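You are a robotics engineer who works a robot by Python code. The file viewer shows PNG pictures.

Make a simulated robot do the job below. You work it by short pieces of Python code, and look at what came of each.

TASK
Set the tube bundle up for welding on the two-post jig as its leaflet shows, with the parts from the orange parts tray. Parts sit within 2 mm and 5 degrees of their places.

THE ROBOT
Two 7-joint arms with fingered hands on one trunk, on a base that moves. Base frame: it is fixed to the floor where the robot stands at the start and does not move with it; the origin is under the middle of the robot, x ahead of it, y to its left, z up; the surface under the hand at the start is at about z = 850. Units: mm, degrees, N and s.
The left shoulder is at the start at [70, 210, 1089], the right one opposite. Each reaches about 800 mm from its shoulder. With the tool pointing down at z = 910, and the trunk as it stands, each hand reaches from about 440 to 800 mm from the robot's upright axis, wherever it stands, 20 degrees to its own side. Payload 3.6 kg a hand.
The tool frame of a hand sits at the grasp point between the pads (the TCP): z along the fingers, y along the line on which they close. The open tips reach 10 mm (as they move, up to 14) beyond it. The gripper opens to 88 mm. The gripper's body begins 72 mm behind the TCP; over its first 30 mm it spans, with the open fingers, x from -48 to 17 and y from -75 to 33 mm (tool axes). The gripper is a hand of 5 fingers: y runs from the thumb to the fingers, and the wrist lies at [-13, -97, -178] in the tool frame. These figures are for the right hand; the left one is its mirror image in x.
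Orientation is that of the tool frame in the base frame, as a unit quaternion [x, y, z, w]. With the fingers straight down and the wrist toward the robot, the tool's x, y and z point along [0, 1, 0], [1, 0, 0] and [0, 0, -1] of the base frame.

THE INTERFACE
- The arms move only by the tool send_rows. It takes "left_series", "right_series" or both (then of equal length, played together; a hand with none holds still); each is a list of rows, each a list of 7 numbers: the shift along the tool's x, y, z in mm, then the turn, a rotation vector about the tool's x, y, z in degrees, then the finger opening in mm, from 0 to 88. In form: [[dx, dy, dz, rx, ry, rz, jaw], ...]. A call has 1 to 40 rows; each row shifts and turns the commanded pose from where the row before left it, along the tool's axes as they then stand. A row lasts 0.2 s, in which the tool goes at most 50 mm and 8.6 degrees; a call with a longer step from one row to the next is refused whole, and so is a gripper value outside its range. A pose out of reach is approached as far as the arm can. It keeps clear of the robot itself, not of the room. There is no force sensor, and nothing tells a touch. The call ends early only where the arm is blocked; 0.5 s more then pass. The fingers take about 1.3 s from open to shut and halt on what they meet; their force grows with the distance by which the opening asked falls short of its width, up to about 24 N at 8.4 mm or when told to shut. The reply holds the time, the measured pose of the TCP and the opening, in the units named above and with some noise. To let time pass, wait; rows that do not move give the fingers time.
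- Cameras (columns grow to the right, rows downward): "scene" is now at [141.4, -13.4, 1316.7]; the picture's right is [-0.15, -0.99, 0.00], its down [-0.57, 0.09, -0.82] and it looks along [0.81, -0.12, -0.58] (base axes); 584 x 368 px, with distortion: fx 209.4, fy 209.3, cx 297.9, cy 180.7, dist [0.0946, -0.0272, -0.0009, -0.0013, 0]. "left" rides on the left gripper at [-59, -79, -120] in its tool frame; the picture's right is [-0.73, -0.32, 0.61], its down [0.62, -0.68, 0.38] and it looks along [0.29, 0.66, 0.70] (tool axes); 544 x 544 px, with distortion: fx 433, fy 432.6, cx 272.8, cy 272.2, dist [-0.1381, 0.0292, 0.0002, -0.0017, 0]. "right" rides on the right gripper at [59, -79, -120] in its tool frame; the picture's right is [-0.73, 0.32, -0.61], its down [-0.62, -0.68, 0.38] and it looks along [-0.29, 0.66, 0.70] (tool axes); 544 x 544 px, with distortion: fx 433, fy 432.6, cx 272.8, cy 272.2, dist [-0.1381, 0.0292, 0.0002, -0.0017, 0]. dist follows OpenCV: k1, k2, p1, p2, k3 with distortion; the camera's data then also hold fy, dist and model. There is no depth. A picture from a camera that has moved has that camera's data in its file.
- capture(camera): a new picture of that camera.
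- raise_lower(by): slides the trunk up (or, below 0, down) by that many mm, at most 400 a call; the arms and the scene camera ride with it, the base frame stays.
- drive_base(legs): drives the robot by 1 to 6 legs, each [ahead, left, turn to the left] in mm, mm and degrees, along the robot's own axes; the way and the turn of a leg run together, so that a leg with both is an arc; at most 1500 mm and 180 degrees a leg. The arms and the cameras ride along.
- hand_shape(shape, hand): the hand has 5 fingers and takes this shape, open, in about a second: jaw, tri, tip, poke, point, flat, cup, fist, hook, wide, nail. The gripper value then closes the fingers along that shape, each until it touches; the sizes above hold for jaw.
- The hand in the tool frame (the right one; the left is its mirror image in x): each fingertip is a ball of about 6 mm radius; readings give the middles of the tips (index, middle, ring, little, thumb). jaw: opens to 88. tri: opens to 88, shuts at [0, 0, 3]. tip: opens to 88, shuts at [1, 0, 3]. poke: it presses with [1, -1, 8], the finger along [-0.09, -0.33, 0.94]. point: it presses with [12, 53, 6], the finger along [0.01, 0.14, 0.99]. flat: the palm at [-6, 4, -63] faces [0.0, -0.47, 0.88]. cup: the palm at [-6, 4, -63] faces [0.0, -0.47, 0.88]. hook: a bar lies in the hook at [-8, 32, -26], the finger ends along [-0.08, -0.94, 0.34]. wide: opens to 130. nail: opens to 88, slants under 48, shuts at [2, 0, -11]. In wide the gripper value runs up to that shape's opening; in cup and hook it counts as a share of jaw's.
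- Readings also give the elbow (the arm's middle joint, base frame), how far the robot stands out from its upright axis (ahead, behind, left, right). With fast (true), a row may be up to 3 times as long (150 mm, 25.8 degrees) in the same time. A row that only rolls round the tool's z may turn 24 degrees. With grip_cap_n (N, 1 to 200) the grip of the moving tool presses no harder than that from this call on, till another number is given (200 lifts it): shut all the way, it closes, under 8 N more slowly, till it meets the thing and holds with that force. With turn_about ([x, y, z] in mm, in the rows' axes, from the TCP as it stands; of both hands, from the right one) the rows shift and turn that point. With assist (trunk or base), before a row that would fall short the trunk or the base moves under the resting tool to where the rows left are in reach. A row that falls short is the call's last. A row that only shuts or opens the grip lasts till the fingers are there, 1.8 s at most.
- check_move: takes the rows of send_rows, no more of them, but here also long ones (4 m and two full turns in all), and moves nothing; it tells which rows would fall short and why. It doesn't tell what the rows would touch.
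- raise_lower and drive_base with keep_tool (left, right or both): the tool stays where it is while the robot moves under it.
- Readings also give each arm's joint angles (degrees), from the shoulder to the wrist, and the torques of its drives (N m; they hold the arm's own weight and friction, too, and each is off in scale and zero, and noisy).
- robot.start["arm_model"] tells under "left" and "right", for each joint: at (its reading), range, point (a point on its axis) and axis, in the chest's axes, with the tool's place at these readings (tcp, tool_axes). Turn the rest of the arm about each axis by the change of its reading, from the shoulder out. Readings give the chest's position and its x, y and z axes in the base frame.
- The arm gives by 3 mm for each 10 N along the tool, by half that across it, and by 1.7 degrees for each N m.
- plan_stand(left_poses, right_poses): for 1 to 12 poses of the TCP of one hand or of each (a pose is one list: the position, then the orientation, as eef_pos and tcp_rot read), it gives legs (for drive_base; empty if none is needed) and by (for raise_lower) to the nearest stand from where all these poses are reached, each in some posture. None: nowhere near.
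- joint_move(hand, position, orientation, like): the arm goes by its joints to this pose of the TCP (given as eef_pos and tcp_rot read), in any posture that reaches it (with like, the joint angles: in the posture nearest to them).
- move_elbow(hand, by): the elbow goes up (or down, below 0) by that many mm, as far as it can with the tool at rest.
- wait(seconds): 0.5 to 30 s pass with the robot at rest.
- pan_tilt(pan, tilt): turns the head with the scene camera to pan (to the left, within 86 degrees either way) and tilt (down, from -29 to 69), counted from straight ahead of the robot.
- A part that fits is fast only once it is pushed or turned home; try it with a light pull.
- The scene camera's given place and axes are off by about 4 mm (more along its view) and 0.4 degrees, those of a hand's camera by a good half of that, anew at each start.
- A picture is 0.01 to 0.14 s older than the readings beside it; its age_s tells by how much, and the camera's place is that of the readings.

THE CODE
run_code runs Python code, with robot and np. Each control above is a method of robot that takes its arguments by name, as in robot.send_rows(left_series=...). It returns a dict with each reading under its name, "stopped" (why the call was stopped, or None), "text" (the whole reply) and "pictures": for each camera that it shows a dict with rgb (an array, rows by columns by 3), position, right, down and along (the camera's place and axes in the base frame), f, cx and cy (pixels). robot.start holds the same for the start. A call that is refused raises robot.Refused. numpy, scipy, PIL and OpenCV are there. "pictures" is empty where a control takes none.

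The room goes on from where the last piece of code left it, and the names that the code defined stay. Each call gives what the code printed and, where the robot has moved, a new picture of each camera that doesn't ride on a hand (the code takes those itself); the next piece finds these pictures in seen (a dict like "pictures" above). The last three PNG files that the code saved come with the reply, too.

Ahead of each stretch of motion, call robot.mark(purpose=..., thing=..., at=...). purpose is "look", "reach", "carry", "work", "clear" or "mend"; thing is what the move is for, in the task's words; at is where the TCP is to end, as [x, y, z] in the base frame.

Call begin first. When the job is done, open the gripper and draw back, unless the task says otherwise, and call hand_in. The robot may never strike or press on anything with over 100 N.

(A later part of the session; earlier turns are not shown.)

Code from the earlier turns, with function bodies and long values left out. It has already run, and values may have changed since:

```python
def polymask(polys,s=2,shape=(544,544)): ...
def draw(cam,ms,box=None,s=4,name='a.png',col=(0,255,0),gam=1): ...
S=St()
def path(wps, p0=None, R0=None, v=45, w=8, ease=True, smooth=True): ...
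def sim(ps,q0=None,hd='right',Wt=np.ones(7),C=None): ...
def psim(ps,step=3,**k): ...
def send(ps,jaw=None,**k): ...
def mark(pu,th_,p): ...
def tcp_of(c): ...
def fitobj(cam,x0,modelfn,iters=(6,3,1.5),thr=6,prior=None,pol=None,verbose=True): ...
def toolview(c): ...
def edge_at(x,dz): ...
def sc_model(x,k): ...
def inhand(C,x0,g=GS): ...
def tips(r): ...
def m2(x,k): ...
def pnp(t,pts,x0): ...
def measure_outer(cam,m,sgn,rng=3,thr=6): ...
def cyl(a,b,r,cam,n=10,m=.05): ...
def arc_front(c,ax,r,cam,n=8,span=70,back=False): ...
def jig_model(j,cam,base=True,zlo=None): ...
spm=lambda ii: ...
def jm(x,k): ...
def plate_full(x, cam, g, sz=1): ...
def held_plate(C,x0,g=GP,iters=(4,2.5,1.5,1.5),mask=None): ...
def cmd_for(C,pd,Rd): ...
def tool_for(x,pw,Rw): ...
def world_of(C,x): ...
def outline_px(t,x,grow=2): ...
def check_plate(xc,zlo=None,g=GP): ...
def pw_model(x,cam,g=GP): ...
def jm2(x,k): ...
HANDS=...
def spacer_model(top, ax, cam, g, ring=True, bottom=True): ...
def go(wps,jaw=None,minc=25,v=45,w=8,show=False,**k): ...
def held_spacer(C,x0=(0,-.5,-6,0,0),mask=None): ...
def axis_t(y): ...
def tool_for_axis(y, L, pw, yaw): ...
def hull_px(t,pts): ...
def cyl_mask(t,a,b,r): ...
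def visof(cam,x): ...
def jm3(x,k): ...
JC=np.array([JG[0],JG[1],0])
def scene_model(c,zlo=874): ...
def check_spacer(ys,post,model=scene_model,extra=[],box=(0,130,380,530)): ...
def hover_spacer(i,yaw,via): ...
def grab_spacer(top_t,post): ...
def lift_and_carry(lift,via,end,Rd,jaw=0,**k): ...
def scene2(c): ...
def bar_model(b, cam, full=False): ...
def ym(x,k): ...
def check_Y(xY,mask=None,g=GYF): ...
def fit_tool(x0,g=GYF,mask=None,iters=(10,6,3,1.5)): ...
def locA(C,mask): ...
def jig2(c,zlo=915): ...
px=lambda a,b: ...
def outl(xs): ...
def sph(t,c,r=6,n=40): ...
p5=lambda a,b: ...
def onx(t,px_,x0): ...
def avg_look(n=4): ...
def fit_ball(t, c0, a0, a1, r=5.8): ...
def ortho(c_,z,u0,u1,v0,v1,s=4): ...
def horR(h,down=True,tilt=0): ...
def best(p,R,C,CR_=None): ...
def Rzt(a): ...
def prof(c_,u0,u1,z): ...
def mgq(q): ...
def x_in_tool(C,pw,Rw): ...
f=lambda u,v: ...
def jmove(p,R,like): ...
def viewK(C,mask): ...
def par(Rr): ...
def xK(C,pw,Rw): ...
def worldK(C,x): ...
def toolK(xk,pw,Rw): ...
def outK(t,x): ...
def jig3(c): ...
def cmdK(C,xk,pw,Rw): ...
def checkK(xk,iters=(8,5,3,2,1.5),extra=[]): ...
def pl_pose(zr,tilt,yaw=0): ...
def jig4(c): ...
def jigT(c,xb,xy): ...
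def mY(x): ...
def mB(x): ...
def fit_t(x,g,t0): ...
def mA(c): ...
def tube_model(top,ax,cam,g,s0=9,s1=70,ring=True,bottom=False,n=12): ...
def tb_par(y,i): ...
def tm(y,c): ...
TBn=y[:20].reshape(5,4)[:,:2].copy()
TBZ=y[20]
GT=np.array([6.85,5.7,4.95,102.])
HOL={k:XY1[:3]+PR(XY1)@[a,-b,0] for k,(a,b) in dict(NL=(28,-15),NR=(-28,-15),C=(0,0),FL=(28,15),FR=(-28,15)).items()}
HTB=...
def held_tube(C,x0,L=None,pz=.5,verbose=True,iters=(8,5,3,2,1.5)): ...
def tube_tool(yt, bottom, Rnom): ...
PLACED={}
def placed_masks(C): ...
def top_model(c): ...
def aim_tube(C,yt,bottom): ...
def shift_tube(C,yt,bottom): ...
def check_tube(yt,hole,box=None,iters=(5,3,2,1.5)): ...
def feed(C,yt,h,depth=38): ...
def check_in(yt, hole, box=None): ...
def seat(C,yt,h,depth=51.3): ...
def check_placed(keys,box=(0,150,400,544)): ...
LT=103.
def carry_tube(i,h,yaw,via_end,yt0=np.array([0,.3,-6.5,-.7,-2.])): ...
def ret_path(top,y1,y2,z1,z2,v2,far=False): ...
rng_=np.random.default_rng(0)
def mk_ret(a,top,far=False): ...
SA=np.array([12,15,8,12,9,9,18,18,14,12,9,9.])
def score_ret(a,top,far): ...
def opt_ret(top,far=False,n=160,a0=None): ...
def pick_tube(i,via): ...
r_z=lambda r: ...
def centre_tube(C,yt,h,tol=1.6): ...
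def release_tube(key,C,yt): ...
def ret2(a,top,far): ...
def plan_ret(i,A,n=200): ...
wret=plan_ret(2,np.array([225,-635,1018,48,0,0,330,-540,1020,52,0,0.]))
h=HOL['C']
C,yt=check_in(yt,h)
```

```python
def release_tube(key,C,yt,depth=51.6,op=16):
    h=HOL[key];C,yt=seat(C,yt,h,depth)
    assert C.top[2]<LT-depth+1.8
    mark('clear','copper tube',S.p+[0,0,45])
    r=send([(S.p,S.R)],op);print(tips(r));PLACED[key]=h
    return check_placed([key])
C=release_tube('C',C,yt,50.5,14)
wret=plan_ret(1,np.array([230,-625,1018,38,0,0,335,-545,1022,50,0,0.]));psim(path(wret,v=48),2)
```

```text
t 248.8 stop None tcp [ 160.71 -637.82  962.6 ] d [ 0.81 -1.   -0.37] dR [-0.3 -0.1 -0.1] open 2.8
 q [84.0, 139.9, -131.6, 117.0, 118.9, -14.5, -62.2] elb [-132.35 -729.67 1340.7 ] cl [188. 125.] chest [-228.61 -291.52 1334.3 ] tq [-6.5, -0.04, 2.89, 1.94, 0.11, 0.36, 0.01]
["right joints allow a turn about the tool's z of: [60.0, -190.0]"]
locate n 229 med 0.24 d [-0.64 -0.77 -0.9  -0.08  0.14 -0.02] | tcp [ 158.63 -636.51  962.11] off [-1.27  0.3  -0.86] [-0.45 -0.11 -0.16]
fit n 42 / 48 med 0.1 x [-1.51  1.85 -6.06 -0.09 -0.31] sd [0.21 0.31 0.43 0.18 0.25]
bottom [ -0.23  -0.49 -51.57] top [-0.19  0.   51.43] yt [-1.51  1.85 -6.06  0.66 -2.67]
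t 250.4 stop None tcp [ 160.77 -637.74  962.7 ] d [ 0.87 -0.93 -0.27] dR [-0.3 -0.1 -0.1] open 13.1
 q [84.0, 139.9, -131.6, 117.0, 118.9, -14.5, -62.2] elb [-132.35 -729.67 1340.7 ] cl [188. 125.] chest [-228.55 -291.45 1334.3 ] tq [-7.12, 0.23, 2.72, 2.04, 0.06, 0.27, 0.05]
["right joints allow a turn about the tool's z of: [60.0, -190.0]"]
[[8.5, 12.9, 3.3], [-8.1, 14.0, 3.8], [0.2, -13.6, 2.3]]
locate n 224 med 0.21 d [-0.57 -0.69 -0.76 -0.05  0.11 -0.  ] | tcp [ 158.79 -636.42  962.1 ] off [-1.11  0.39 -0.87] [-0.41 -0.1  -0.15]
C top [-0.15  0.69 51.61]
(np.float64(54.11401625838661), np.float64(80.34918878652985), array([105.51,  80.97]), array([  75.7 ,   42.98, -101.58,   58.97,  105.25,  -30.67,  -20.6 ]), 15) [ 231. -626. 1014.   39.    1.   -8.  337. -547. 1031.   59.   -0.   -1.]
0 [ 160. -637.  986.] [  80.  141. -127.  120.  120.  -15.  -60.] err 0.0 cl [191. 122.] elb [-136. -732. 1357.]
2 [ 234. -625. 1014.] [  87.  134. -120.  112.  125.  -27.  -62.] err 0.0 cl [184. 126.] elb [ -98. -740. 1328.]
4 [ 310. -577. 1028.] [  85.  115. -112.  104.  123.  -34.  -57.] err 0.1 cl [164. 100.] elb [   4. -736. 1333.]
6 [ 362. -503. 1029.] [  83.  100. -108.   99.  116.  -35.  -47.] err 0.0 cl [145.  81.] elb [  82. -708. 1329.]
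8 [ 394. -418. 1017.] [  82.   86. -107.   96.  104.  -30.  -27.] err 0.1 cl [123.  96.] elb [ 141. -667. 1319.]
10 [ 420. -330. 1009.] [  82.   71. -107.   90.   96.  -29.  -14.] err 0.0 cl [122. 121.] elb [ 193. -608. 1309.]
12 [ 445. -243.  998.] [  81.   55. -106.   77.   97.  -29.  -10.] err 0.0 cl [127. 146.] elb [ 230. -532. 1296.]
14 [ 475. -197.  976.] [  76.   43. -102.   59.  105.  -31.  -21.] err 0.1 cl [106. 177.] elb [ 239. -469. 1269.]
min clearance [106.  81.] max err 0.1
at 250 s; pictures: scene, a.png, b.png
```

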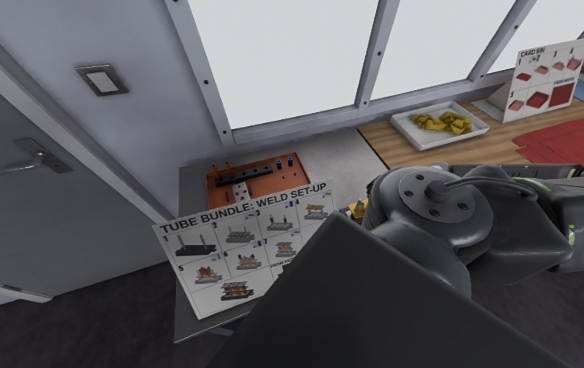

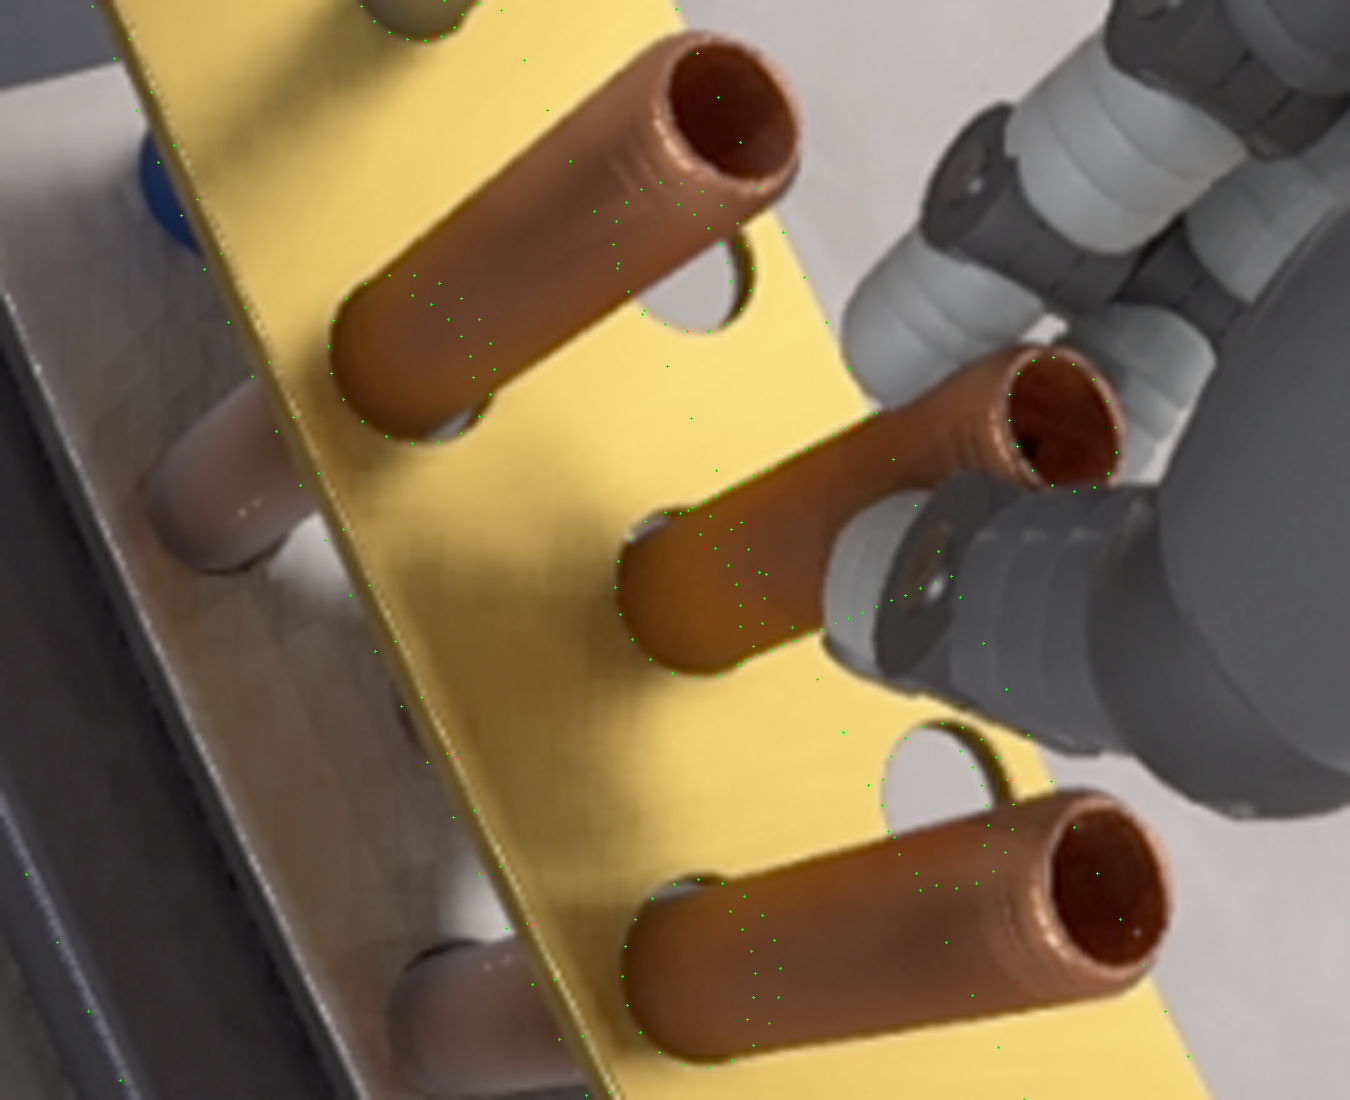

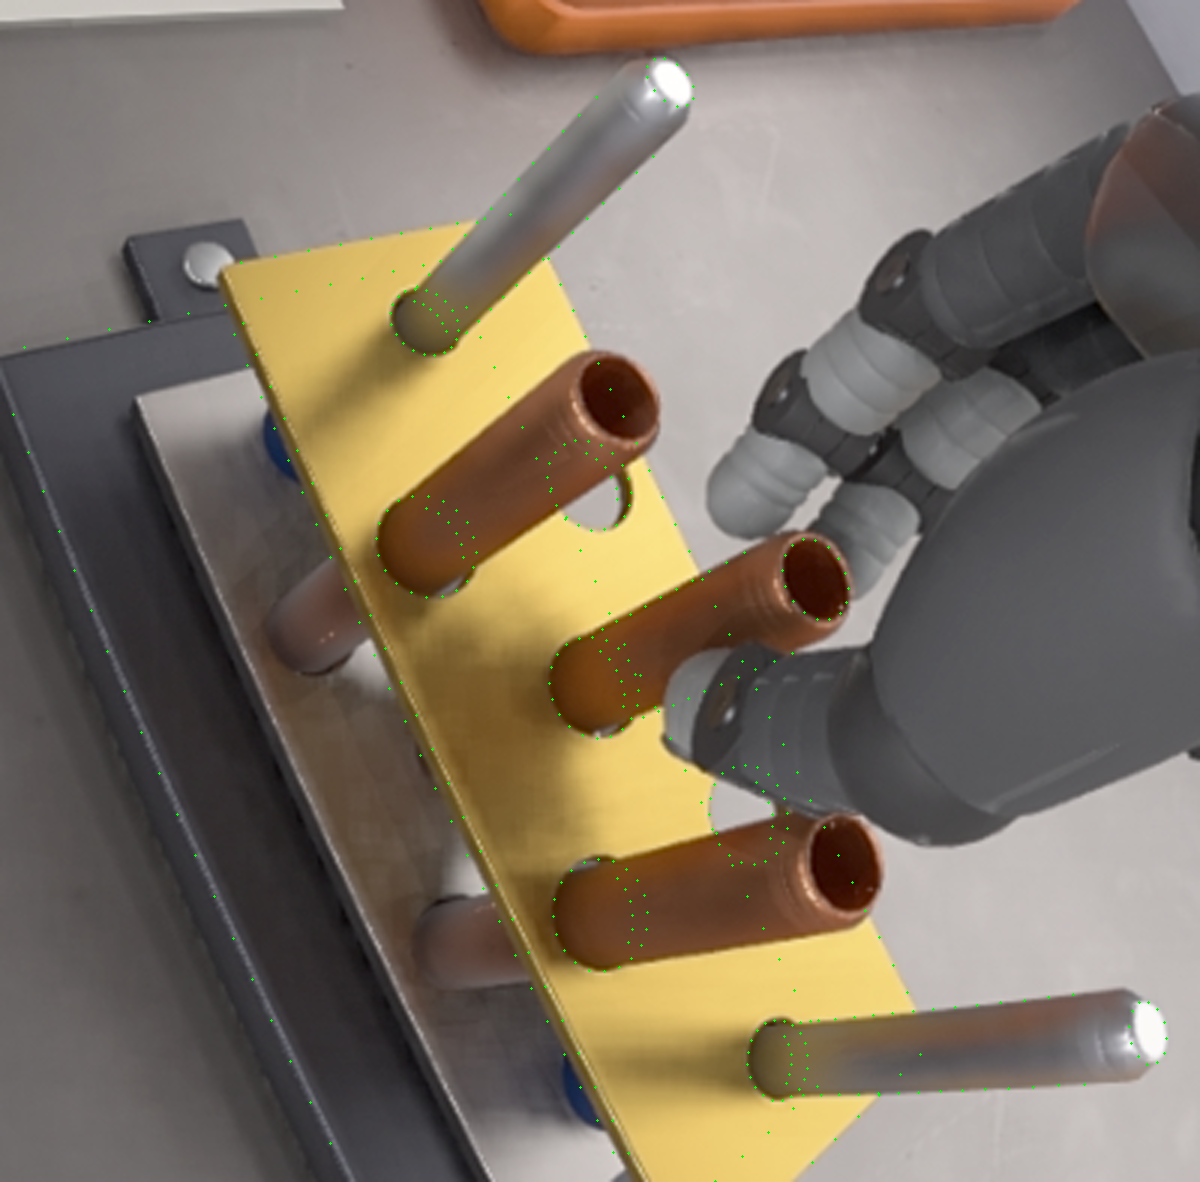

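```python
def held_tube(C,x0,L=None,pz=.5,verbose=True,iters=(8,5,3,2,1.5)):
    t=toolview(C);x0=np.array(x0,float)
    ex=[cyl_mask(C,h_,h_+[0,0,51.5],8.2) for h_ in PLACED.values()] if np.linalg.norm(C.tp[:2]-JC[:2])<120 else []
    t.mask=polymask([HTB]+ex)
    f=lambda y:tube_model(y[:3],axis_t(y),t,GT,s0=18,s1=L-6,bottom=True,n=20)
    y=fitobj(t,x0,f,iters=iters,thr=3,prior=lambda y:np.r_[(y[2]-x0[2])/pz,(y[3:5]-x0[3:5])/8],verbose=verbose);return y,t,f(y)
pick_tube(1,wret)
h=HOL['FL'];OJ=np.array([-1.2,.6,-.4])
C,yt=carry_tube(1,h,58,[(228,-608,1030)],yt0=np.array([0,1.2,-6.6,0,-2.5]))
```

```text
t 254.3 stop None tcp [ 473.47 -197.12  972.2 ] d [-1.56  0.13 -3.33] dR [ 0.2 -0.1  0.1] open 23.3
 q [74.6, 44.1, -100.2, 60.9, 102.8, -30.0, -19.2] elb [ 236.7  -474.77 1268.1 ] cl [107. 174.] chest [-226.44 -288.65 1338.3 ] tq [17.42, 1.34, 3.34, 0.53, 0.04, 0.49, 0.02]
["right joints allow a turn about the tool's z of: [0.0, -30.0]"]
fit n 30 / 40 med 0.07 x [ 473.86 -199.82  956.19   -0.03    0.01] sd [0.29 0.15 0.43 0.96 0.45]
in tool [-2.32 -2.46 16.63]
t 256.1 stop None tcp [ 474.8  -201.13  952.6 ] d [-0.77 -0.15  0.21] dR [ 0.2 -0.3  0. ] open 22.0
 q [71.2, 43.1, -98.3, 57.8, 104.3, -28.9, -23.0] elb [ 236.65 -468.18 1256.  ] cl [ 94. 178.] chest [-226.51 -288.58 1338.3 ] tq [17.34, 1.76, 3.26, 0.98, 0.08, 0.46, 0.09]
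["right joints allow a turn about the tool's z of: [0.0, -30.0]"]
t 257.4 stop None tcp [ 474.7  -200.78  952.3 ] d [-0.87  0.2  -0.09] dR [ 0.2 -0.1  0. ] open 7.3
 q [71.2, 43.1, -98.3, 57.9, 104.3, -28.9, -23.0] elb [ 236.65 -468.18 1256.  ] cl [ 94. 178.] chest [-226.09 -288.55 1338.3 ] tq [17.43, 1.86, 3.07, 0.79, 0.07, 0.51, 0.08]
["right joints allow a turn about the tool's z of: [0.0, -30.0]"]
[[7.2, 10.6, 3.3], [-7.8, 8.8, 2.3], [0.6, -8.5, 2.2]]
clear [98.73 65.65] err 0.042787121782863764 [  89.  140. -118.  117.  120.  -42.  -73.]
t 261.6 stop None tcp [ 177.26 -610.42 1021.2 ] d [ 0.85 -0.33  0.6 ] dR [ 0.1 -0.1  0.3] open 7.3
 q [90.0, 140.7, -117.5, 117.3, 118.3, -44.4, -71.9] elb [-136.36 -730.07 1321.3 ] cl [188.  85.] chest [-227.16 -291.05 1334.1 ] tq [-6.81, -0.82, 3.41, 1.43, 0.42, 0.16, 0.09]
["right joints allow a turn about the tool's z of: [30.0, -160.0]"]
[[7.0, 10.2, 2.9], [-6.9, 8.8, 2.8], [0.6, -8.5, 2.2]]
fit n 62 / 66 med 0.17 x [ 1.02  1.36 -6.23 -0.13 -2.27] sd [0.12 0.18 0.23 0.06 0.08]
locate n 171 med 0.24 d [ 0.37 -0.19  0.77  0.1  -0.21  0.12] | tcp [ 175.81 -610.02 1021.43] off [-0.6   0.07  0.83] [0.21 0.18 0.38]
bottom [-0.07  0.73  7.88] top [ -0.17   0.13 110.88]
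at 262 s; pictures: scene, c.png, a.png
```

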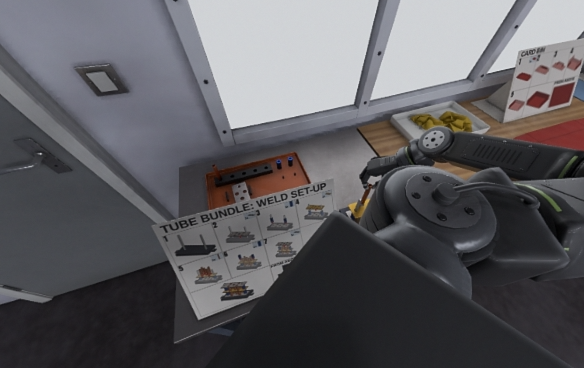

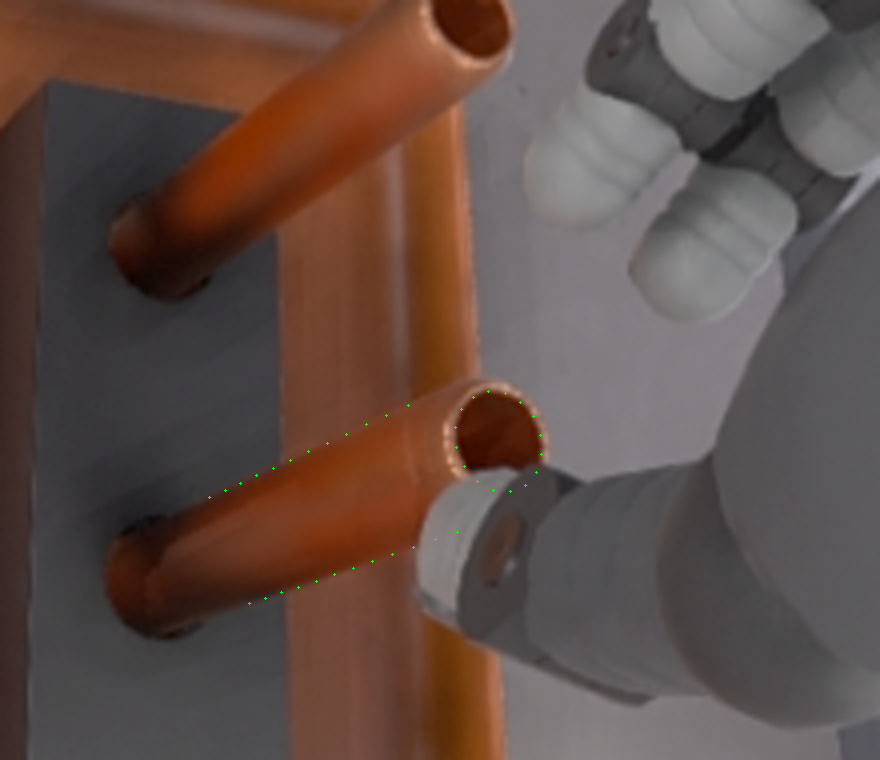

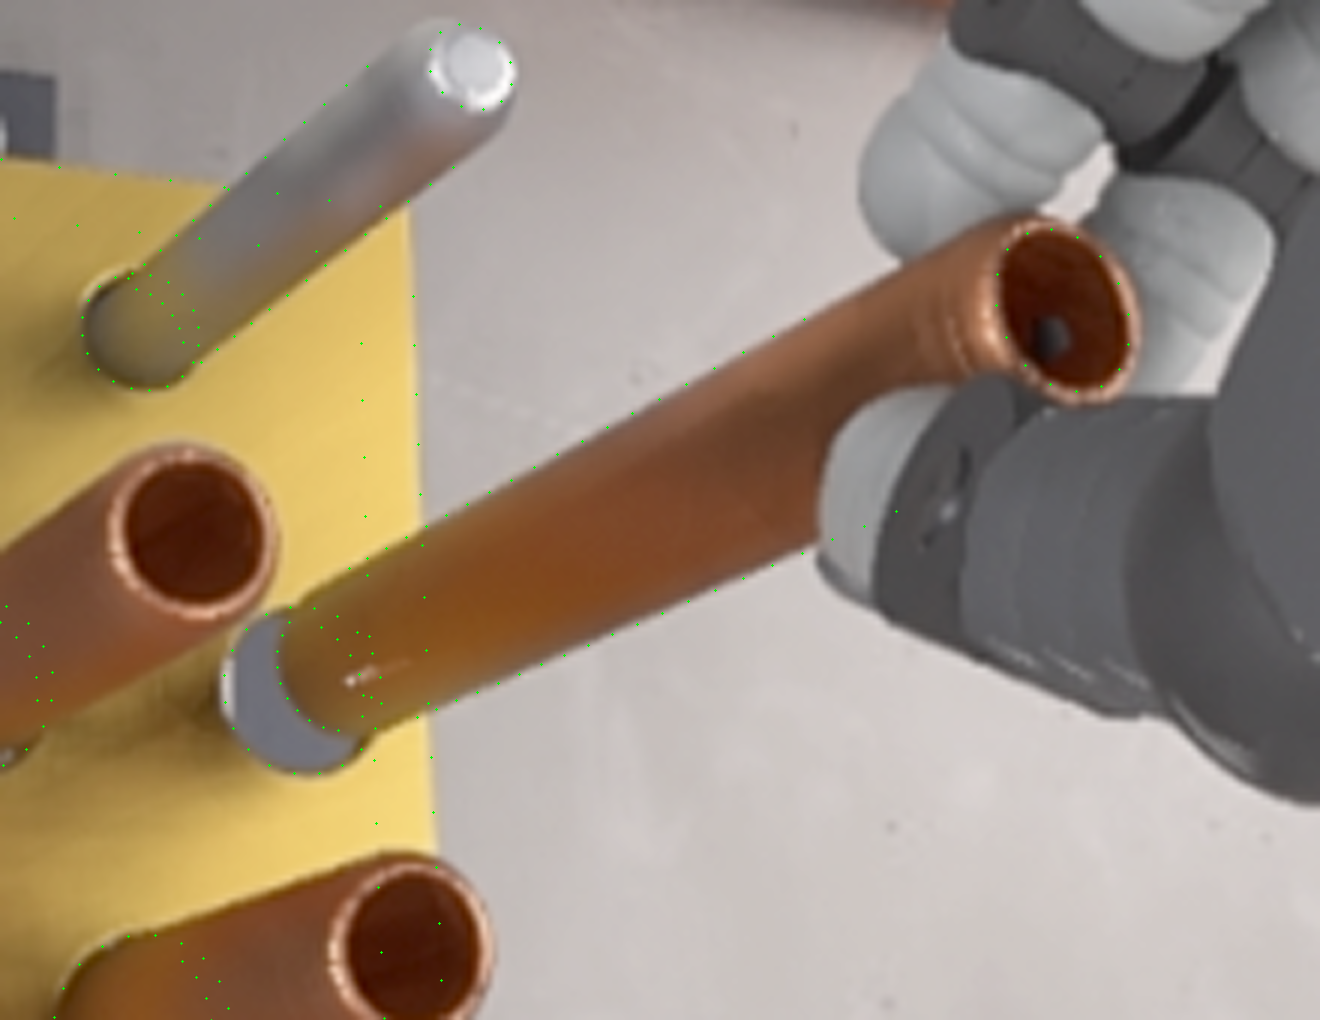

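```python
for z0,pz in[(-6.5,3),(-3.5,3),(-3.5,.5)]:
    y_,t,m=held_tube(C,np.r_[yt[0]-.45*(z0+6.2),yt[1]+.65*(z0+6.2),z0,yt[3:]],L=LT,pz=pz,iters=(3,2,1.5));pv,Rv=tcp_of(C);print(pv+Rv@(y_[:3]+LT*axis_t(y_))-h)
```

```text
fit n 62 / 66 med 0.07 x [ 0.31  2.46 -4.72  0.06 -2.62] sd [0.25 0.38 0.52 0.09 0.14]
[0.52 0.99 6.42]
fit n 62 / 66 med 0.07 x [ 0.26  2.55 -4.6   0.07 -2.65] sd [0.25 0.38 0.52 0.09 0.14]
[0.56 1.01 6.3 ]
fit n 62 / 66 med 0.09 x [-0.05  3.02 -3.96  0.15 -2.81] sd [0.18 0.27 0.37 0.07 0.11]
[0.81 1.12 5.68]
at 262 s; pictures: none, as the robot has not moved
```

```python
yt=np.array([.1,2.8,-4.3,.1,-2.72])
feed(C,yt,h)
C,yt=check_in(yt,h)
```

```text
t 264.5 stop None tcp [ 175.58 -610.7   975.9 ] d [ 0.55  0.35 -0.68] dR [ 0.2  0.1 -0. ] open 5.9
 q [92.2, 137.1, -127.2, 112.6, 120.0, -37.6, -78.1] elb [-114.62 -733.96 1312.  ] cl [177.  99.] chest [-227.74 -290.96 1335.4 ] tq [-5.55, -1.15, 3.19, 1.86, 0.33, 0.23, 0.04]
["right joints allow a turn about the tool's z of: [80.0, -170.0]"]
9 [[7.0, 10.2, 2.9], [-6.9, 8.8, 2.8], [-0.4, -10.4, 2.8]]
locate n 146 med 0.17 d [-0.5  -0.43 -0.4   0.07  0.14 -0.04] | tcp [ 173.17 -610.72  976.21] off [-1.86  0.32 -0.38] [ 0.11 -0.02 -0.11]
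fit n 44 / 48 med 0.11 x [ 0.27  2.34 -4.13  0.4   0.17] sd [0.21 0.31 0.42 0.18 0.26]
bottom [  0.61   0.6  -39.38] top [-1.63 -0.04 63.6 ] yt [ 0.27  2.34 -4.13 -0.55 -1.78]
at 264 s; pictures: scene, a.png
```

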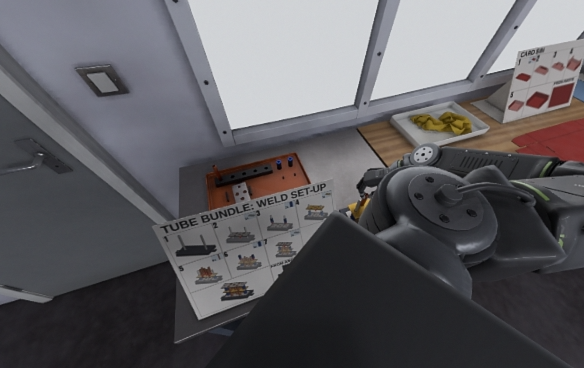

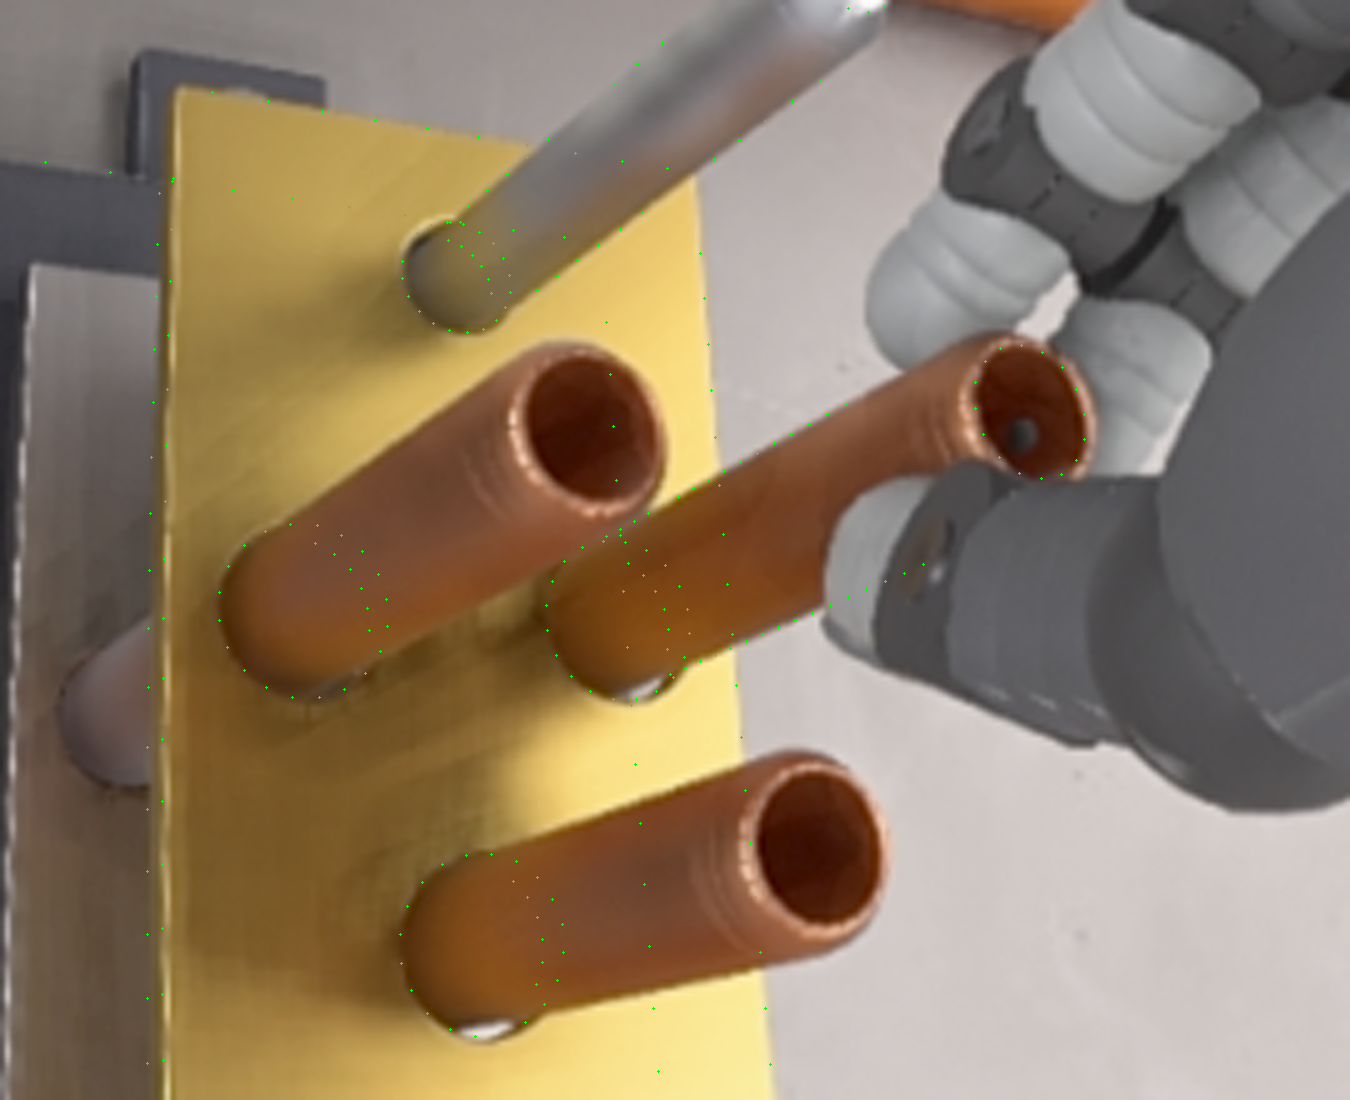

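```python
C=release_tube('FL',C,yt,50,14)
wret=plan_ret(0,np.array([240,-600,1018,56,0,0,337,-535,1025,58,0,0.]));psim(path(wret,v=48),2)
```

```text
t 265.6 stop None tcp [ 176.82 -610.31  965.7 ] d [ 0.26  0.72 -0.32] dR [ 0.4 -0.  -0.1] open 5.8
 q [93.2, 135.3, -129.1, 111.0, 119.9, -37.1, -77.7] elb [-102.45 -736.15 1306.3 ] cl [174. 101.] chest [-227.74 -290.96 1335.4 ] tq [-4.98, -0.97, 3.16, 2.12, 0.39, 0.1, 0.1]
["right joints allow a turn about the tool's z of: [70.0, -170.0]"]
locate n 143 med 0.24 d [ 0.19 -0.43  0.63 -0.13 -0.28  0.14] | tcp [ 175.06 -610.39  966.28] off [-1.5   0.64  0.26] [ 0.21  0.36 -0.1 ]
fit n 43 / 48 med 0.14 x [ 0.24  2.52 -3.9   0.12  0.04] sd [0.22 0.31 0.42 0.17 0.26]
bottom [ -0.63  -0.23 -49.58] top [ 0.5   0.46 53.41] yt [ 0.24  2.52 -3.9  -0.6  -2.32]
t 267.2 stop None tcp [ 176.95 -610.16  965.8 ] d [ 0.39  0.87 -0.22] dR [ 0.4 -0.  -0.1] open 13.8
 q [93.1, 135.2, -129.1, 110.9, 119.9, -37.2, -77.7] elb [-102.45 -736.15 1306.3 ] cl [174. 102.] chest [-227.74 -290.96 1335.4 ] tq [-5.54, -1.15, 3.17, 2.25, 0.32, 0.2, -0.01]
["right joints allow a turn about the tool's z of: [70.0, -170.0]"]
[[8.0, 12.8, 2.9], [-7.6, 12.9, 3.8], [-0.4, -14.0, 2.2]]
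locate n 146 med 0.17 d [-1.66  0.4   1.11  0.08  0.19  0.04] | tcp [ 175.16 -610.17  965.64] off [-1.41  0.86 -0.38] [ 0.42 -0.07 -0.09]
FL top [-0.25  0.22 51.59]
(np.float64(57.22332751281151), np.float64(84.49971512386401), array([103.58,  76.07]), array([  76.26,   35.27, -102.78,   52.48,  105.64,  -30.84,  -18.55]), 15) [ 240. -600. 1018.   56.    0.    0.  337. -535. 1025.   58.    0.    0.]
0 [ 177. -611.  989.] [  89.  136. -124.  114.  120.  -38.  -75.] err 0.1 cl [176.  96.] elb [-111. -737. 1321.]
2 [ 252. -596. 1019.] [  86.  124. -115.  110.  118.  -37.  -61.] err 0.0 cl [163. 102.] elb [ -44. -741. 1334.]
4 [ 328. -545. 1025.] [  86.  108. -112.  102.  117.  -36.  -52.] err 0.0 cl [150.  83.] elb [  40. -725. 1329.]
6 [ 376. -466. 1021.] [  85.   94. -110.   98.  110.  -32.  -37.] err 0.0 cl [131.  80.] elb [ 109. -691. 1325.]
8 [ 406. -378. 1013.] [  85.   79. -110.   94.  100.  -29.  -20.] err 0.0 cl [122. 108.] elb [ 168. -641. 1318.]
10 [ 424. -287. 1007.] [  85.   65. -111.   88.   93.  -27.   -7.] err 0.0 cl [129. 125.] elb [ 213. -577. 1312.]
12 [ 445. -197.  997.] [  83.   48. -110.   73.   95.  -28.   -4.] err 0.0 cl [131. 146.] elb [ 241. -495. 1298.]
14 [ 474. -151.  976.] [  76.   35. -103.   52.  106.  -31.  -19.] err 0.0 cl [104. 177.] elb [ 241. -427. 1266.]
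min clearance [104.  76.] max err 0.1
at 267 s; pictures: scene, a.png, b.png
```

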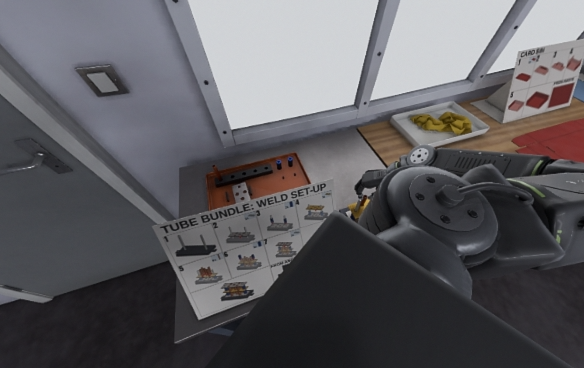

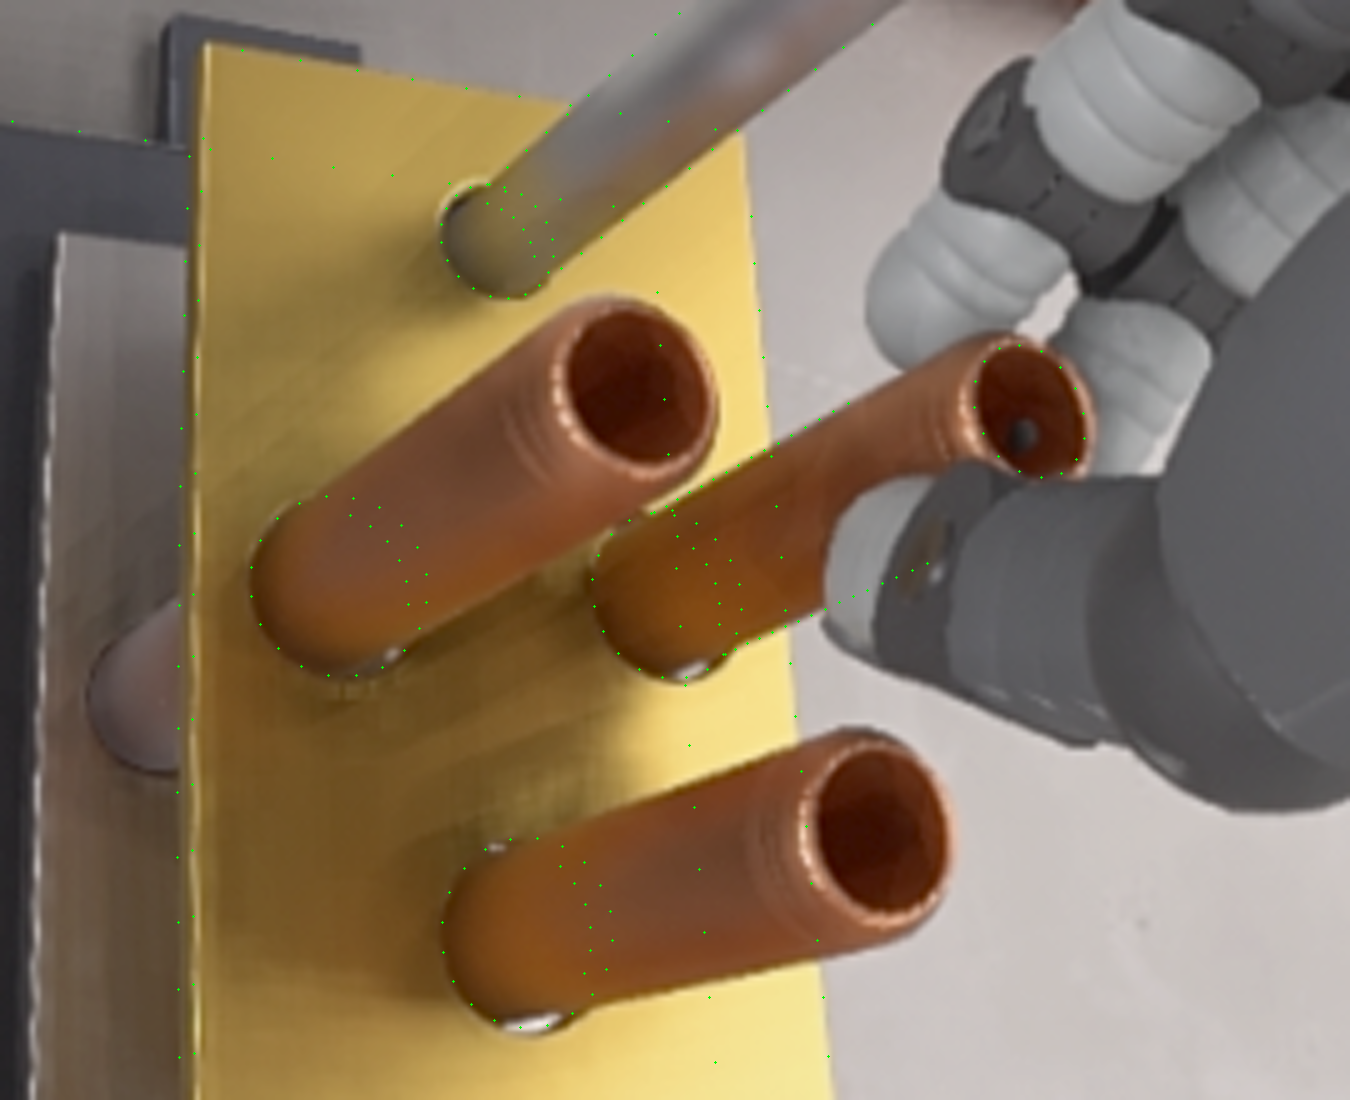

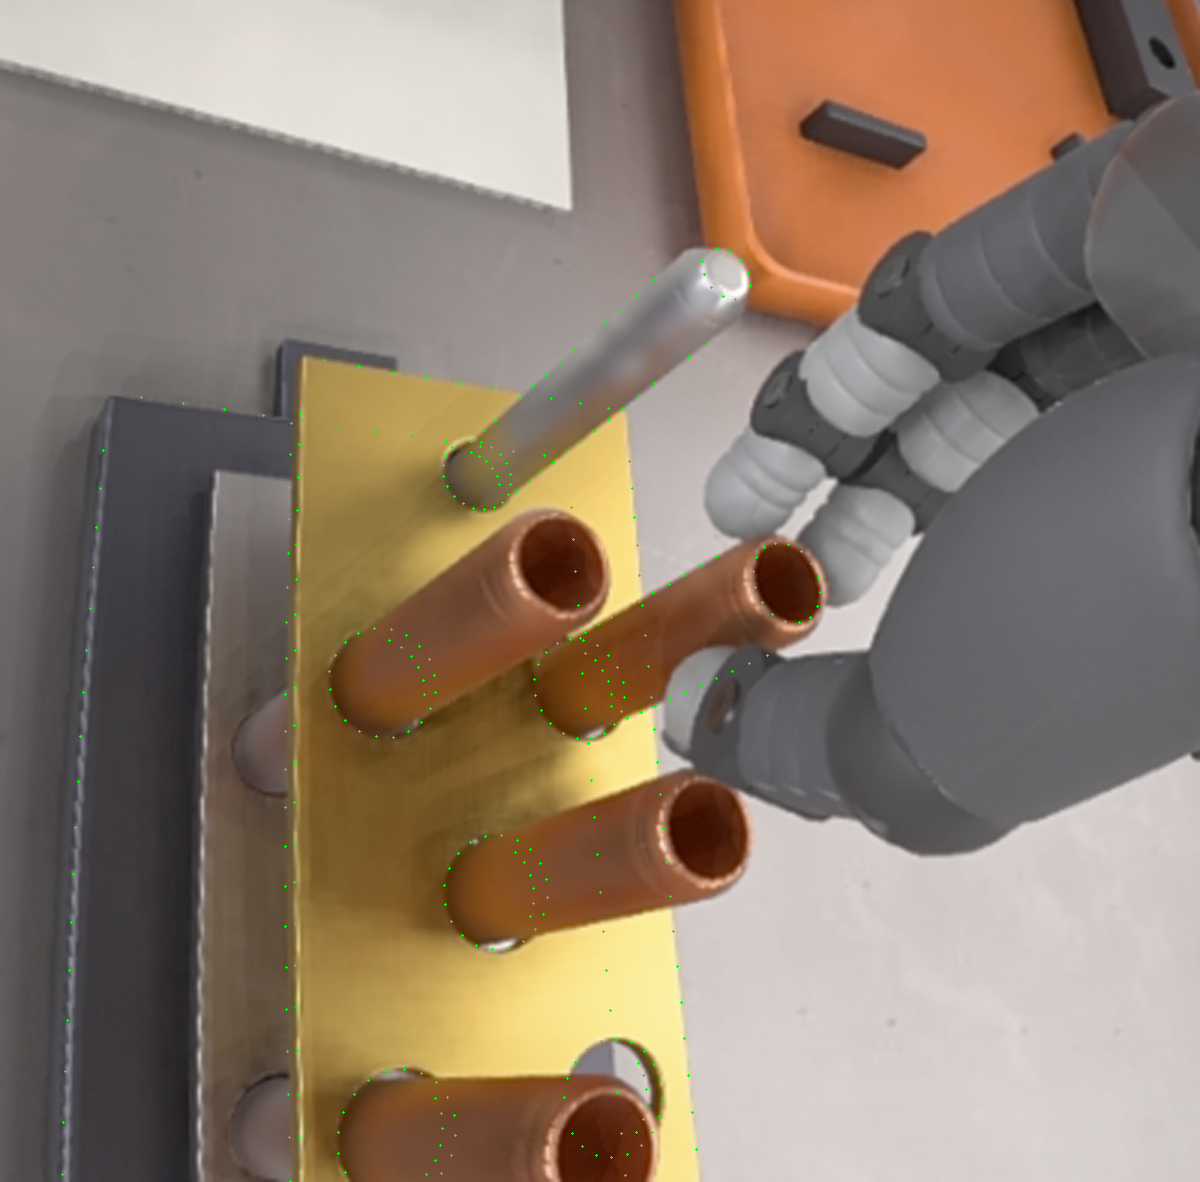

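```python
def pick_tube(i,via):
    top=np.r_[TBn[i],TBZ];mark('reach','copper tube',top+[0,0,-6.5])
    r=go(via,26,v=48)
    C=avg_look();C.mask=polymask([HANDS]);pv,Rv=tcp_of(C)
    f=lambda y:tube_model(y[:3],[y[3]/100,y[4]/100,-1],C,GT,s1=62)
    ztop=pv[2]+(TBZ-(r_z(r)+.4))
    y=fitobj(C,np.r_[top[:2],ztop,-2.5,-2],f,iters=(7,4,2,1.5),thr=4,prior=lambda y:[(y[2]-ztop)/.5,(y[3]+2.5)/2,(y[4]+2)/2])
    top_t=Rv.T@(y[:3]-pv);print('in tool',top_t);_=draw(C,[f(y)],(110,260,330,450),4,'c.png',gam=.7)
    assert np.abs(top_t-[0,0,20]).max()<4.5
    p=S.p+S.R@(top_t-[0,.5,-6.5]);p[2]=949.0
    r=go([(p,None)],23,v=14)
    r=send([(S.p,S.R)],0,grip_cap_n=6);print(tips(r))
    assert 2<r['right_opening']<12
pick_tube(0,wret)
h=HOL['FR'];OJ=np.array([-1.0,.5,0])
C,yt=carry_tube(0,h,16,[(230,-658,1030)],yt0=np.array([0,1.2,-6.6,0,-2.5]))
```

```text
t 270.9 stop None tcp [ 472.26 -151.25  974.7 ] d [-1.93 -0.26 -0.83] dR [ 0.2  0.3 -0.1] open 27.0
 q [76.5, 36.5, -102.8, 54.8, 104.0, -30.4, -16.5] elb [ 242.19 -433.67 1266.4 ] cl [106. 174.] chest [-226.22 -288.7  1336.3 ] tq [17.78, 0.17, 2.76, 0.38, 0.08, 0.46, 0.05]
["right joints allow a turn about the tool's z of: [0.0, -20.0]"]
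fit n 36 / 40 med 0.14 x [ 473.32 -152.53  957.21   -0.89   -0.23] sd [0.28 0.14 0.43 1.02 0.45]
in tool [-2.51 -2.75 19.02]
t 272.2 stop None tcp [ 475.41 -153.4   947.3 ] d [ 0.68  1.66 -1.7 ] dR [ 0.3 -0.  -0.1] open 24.5
 q [72.2, 34.5, -99.9, 49.8, 105.9, -29.4, -21.8] elb [ 237.33 -424.7  1251.5 ] cl [ 88. 180.] chest [-225.97 -288.26 1336.3 ] tq [17.61, 0.6, 3.21, 0.39, 0.15, 0.48, 0.01]
["right joints allow a turn about the tool's z of: [0.0, -20.0]"]
t 274.3 stop None tcp [ 473.46 -154.62  948.1 ] d [-1.28  0.44 -0.9 ] dR [ 0.2  0.1 -0.2] open 8.0
 q [72.4, 34.8, -100.2, 50.5, 105.5, -29.2, -21.1] elb [ 236.99 -426.5  1252.2 ] cl [ 88. 179.] chest [-225.57 -288.86 1334.6 ] tq [19.24, 1.3, 3.04, 0.69, 0.08, 0.51, 0.05]
["right joints allow a turn about the tool's z of: [0.0, -20.0]"]
[[7.2, 6.2, 3.1], [-6.9, 8.3, 3.9], [-0.4, -13.8, 2.0]]
clear [93.93 49.45] err 0.017322402738718025 [  81.  147. -120.  123.   89.  -18.  -17.]
t 279.0 stop None tcp [ 175.96 -665.44 1020.  ] d [-0.32  0.03 -0.2 ] dR [ 0.   0.  -0.1] open 7.3
 q [77.3, 144.6, -120.4, 122.7, 89.4, -13.6, -15.1] elb [-151.61 -723.3  1376.6 ] cl [204. 148.] chest [-227.2  -292.33 1338.  ] tq [-7.91, 0.93, 3.26, 2.07, 0.04, 0.52, 0.05]
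["right joints allow a turn about the tool's z of: [0.0, 0.0]"]
[[8.1, 5.0, 2.9], [-7.0, 10.1, 4.0], [-1.3, -12.0, 1.7]]
fit n 64 / 66 med 0.14 x [-3.54  1.21 -6.71  1.78 -1.16] sd [0.13 0.17 0.23 0.07 0.08]
locate n 188 med 0.12 d [-1.4  -0.79  1.07 -0.11 -0.01 -0.08] | tcp [ 175.63 -663.8  1020.46] off [-0.65  1.66  0.26] [ 0.07  0.13 -0.08]
bottom [2.55 1.62 7.45] top [  1.34  -2.25 110.37]
at 279 s; pictures: scene, c.png, a.png
```

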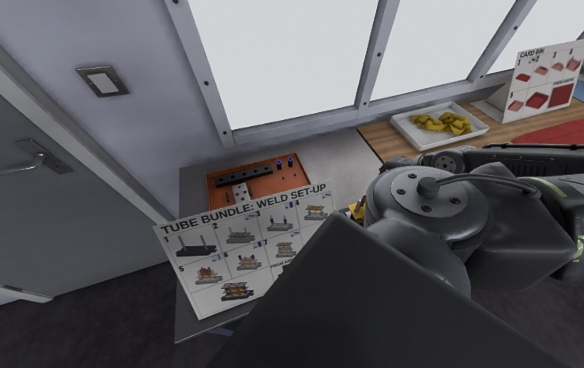

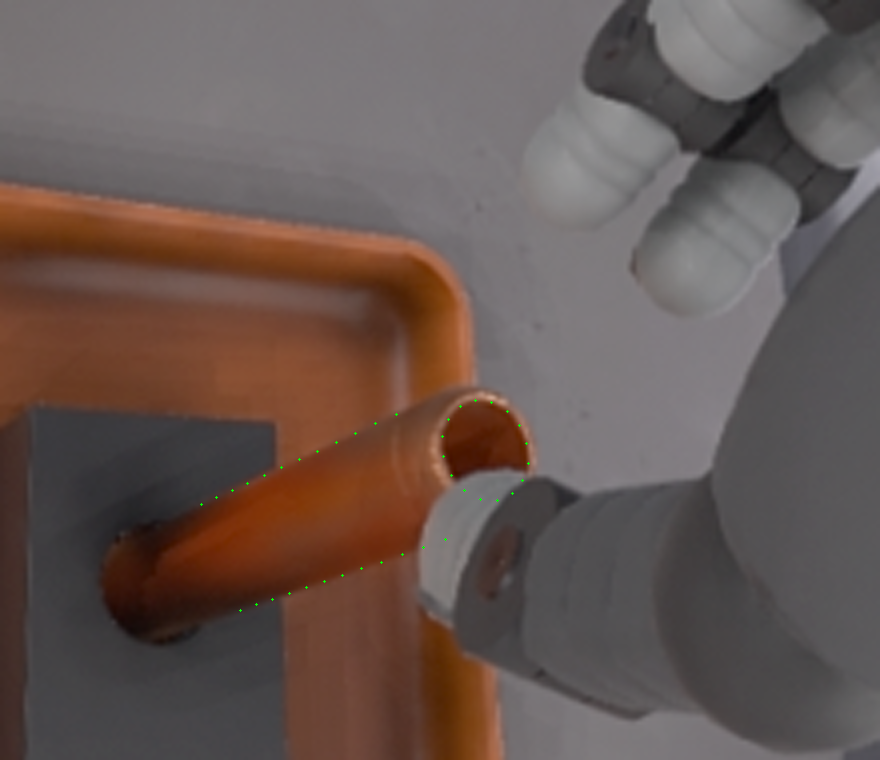

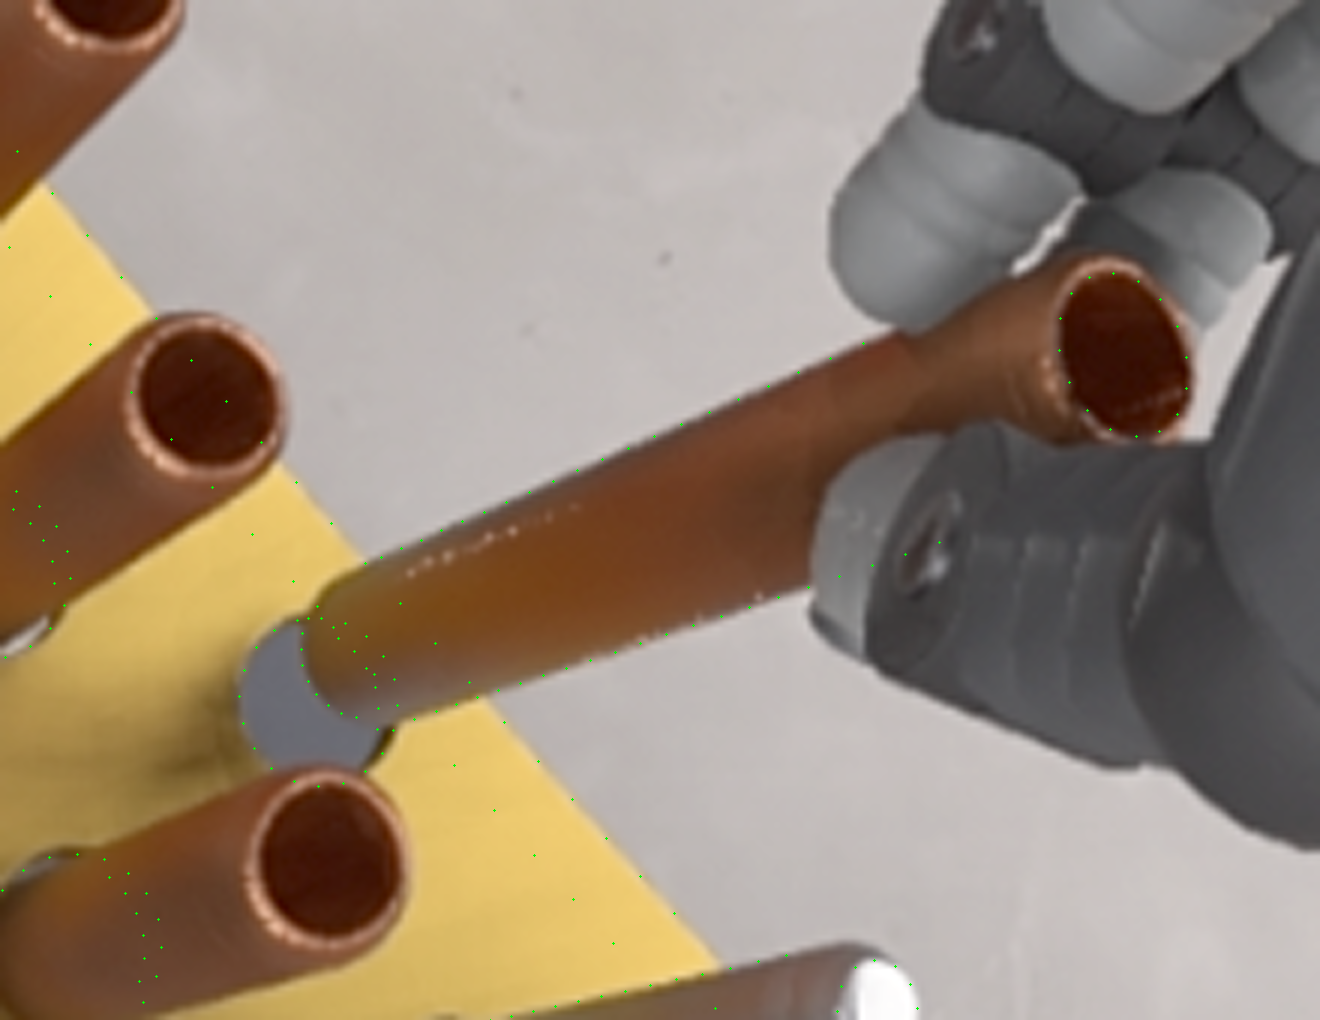

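```python
C,yt=centre_tube(C,yt,h)
feed(C,yt,h)
C,yt=check_in(yt,h)
```

```text
t 280.8 stop None tcp [ 173.66 -666.76 1014.2 ] d [-0.07  0.32 -1.55] dR [ 0.   0.  -0.1] open 6.8
 q [74.3, 143.0, -121.2, 122.2, 92.2, -9.9, -16.9] elb [-140.2  -724.85 1383.4 ] cl [204. 147.] chest [-227.62 -290.66 1336.6 ] tq [-7.81, 1.67, 3.14, 1.79, 0.04, 0.55, 0.05]
["right joints allow a turn about the tool's z of: [0.0, 0.0]"]
fit n 58 / 66 med 0.15 x [-3.09  0.98 -6.84  1.58 -1.38] sd [0.13 0.18 0.23 0.07 0.09]
locate n 193 med 0.15 d [ 0.36 -1.34 -0.13 -0.15 -0.07 -0.1 ] | tcp [ 173.12 -664.98 1014.76] off [-0.61  2.1  -0.99] [-0.    0.17 -0.08]
bottom [-0.66  0.23  1.84] top [ -1.52  -3.05 104.79]
t 282.9 stop None tcp [ 175.39 -664.56  974.2 ] d [ 0.2  -0.31 -1.69] dR [ 0.1 -0.  -0.1] open 4.5
 q [83.4, 141.1, -129.4, 119.0, 66.6, -11.2, 2.3] elb [-138.31 -728.81 1346.1 ] cl [188. 132.] chest [-228.95 -291.76 1338.6 ] tq [-6.93, 0.22, 3.19, 1.82, -0.01, 0.48, 0.1]
["right joints allow a turn about the tool's z of: [0.0, 0.0]"]
8 [[8.3, 4.0, 2.5], [-6.9, 9.5, 4.1], [0.4, -11.6, 2.7]]
locate n 205 med 0.12 d [-0.83 -0.96  0.1  -0.06 -0.06 -0.1 ] | tcp [ 174.18 -662.4   975.01] off [-1.01  1.85 -0.89] [ 0.11 -0.   -0.04]
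fit n 42 / 48 med 0.12 x [-3.15  0.4  -6.88 -0.11 -0.2 ] sd [0.24 0.35 0.49 0.2  0.25]
bottom [  0.3    0.03 -37.86] top [-0.96 -0.48 65.13] yt [-3.15  0.4  -6.88  1.6  -0.82]
at 283 s; pictures: scene, a.png
```

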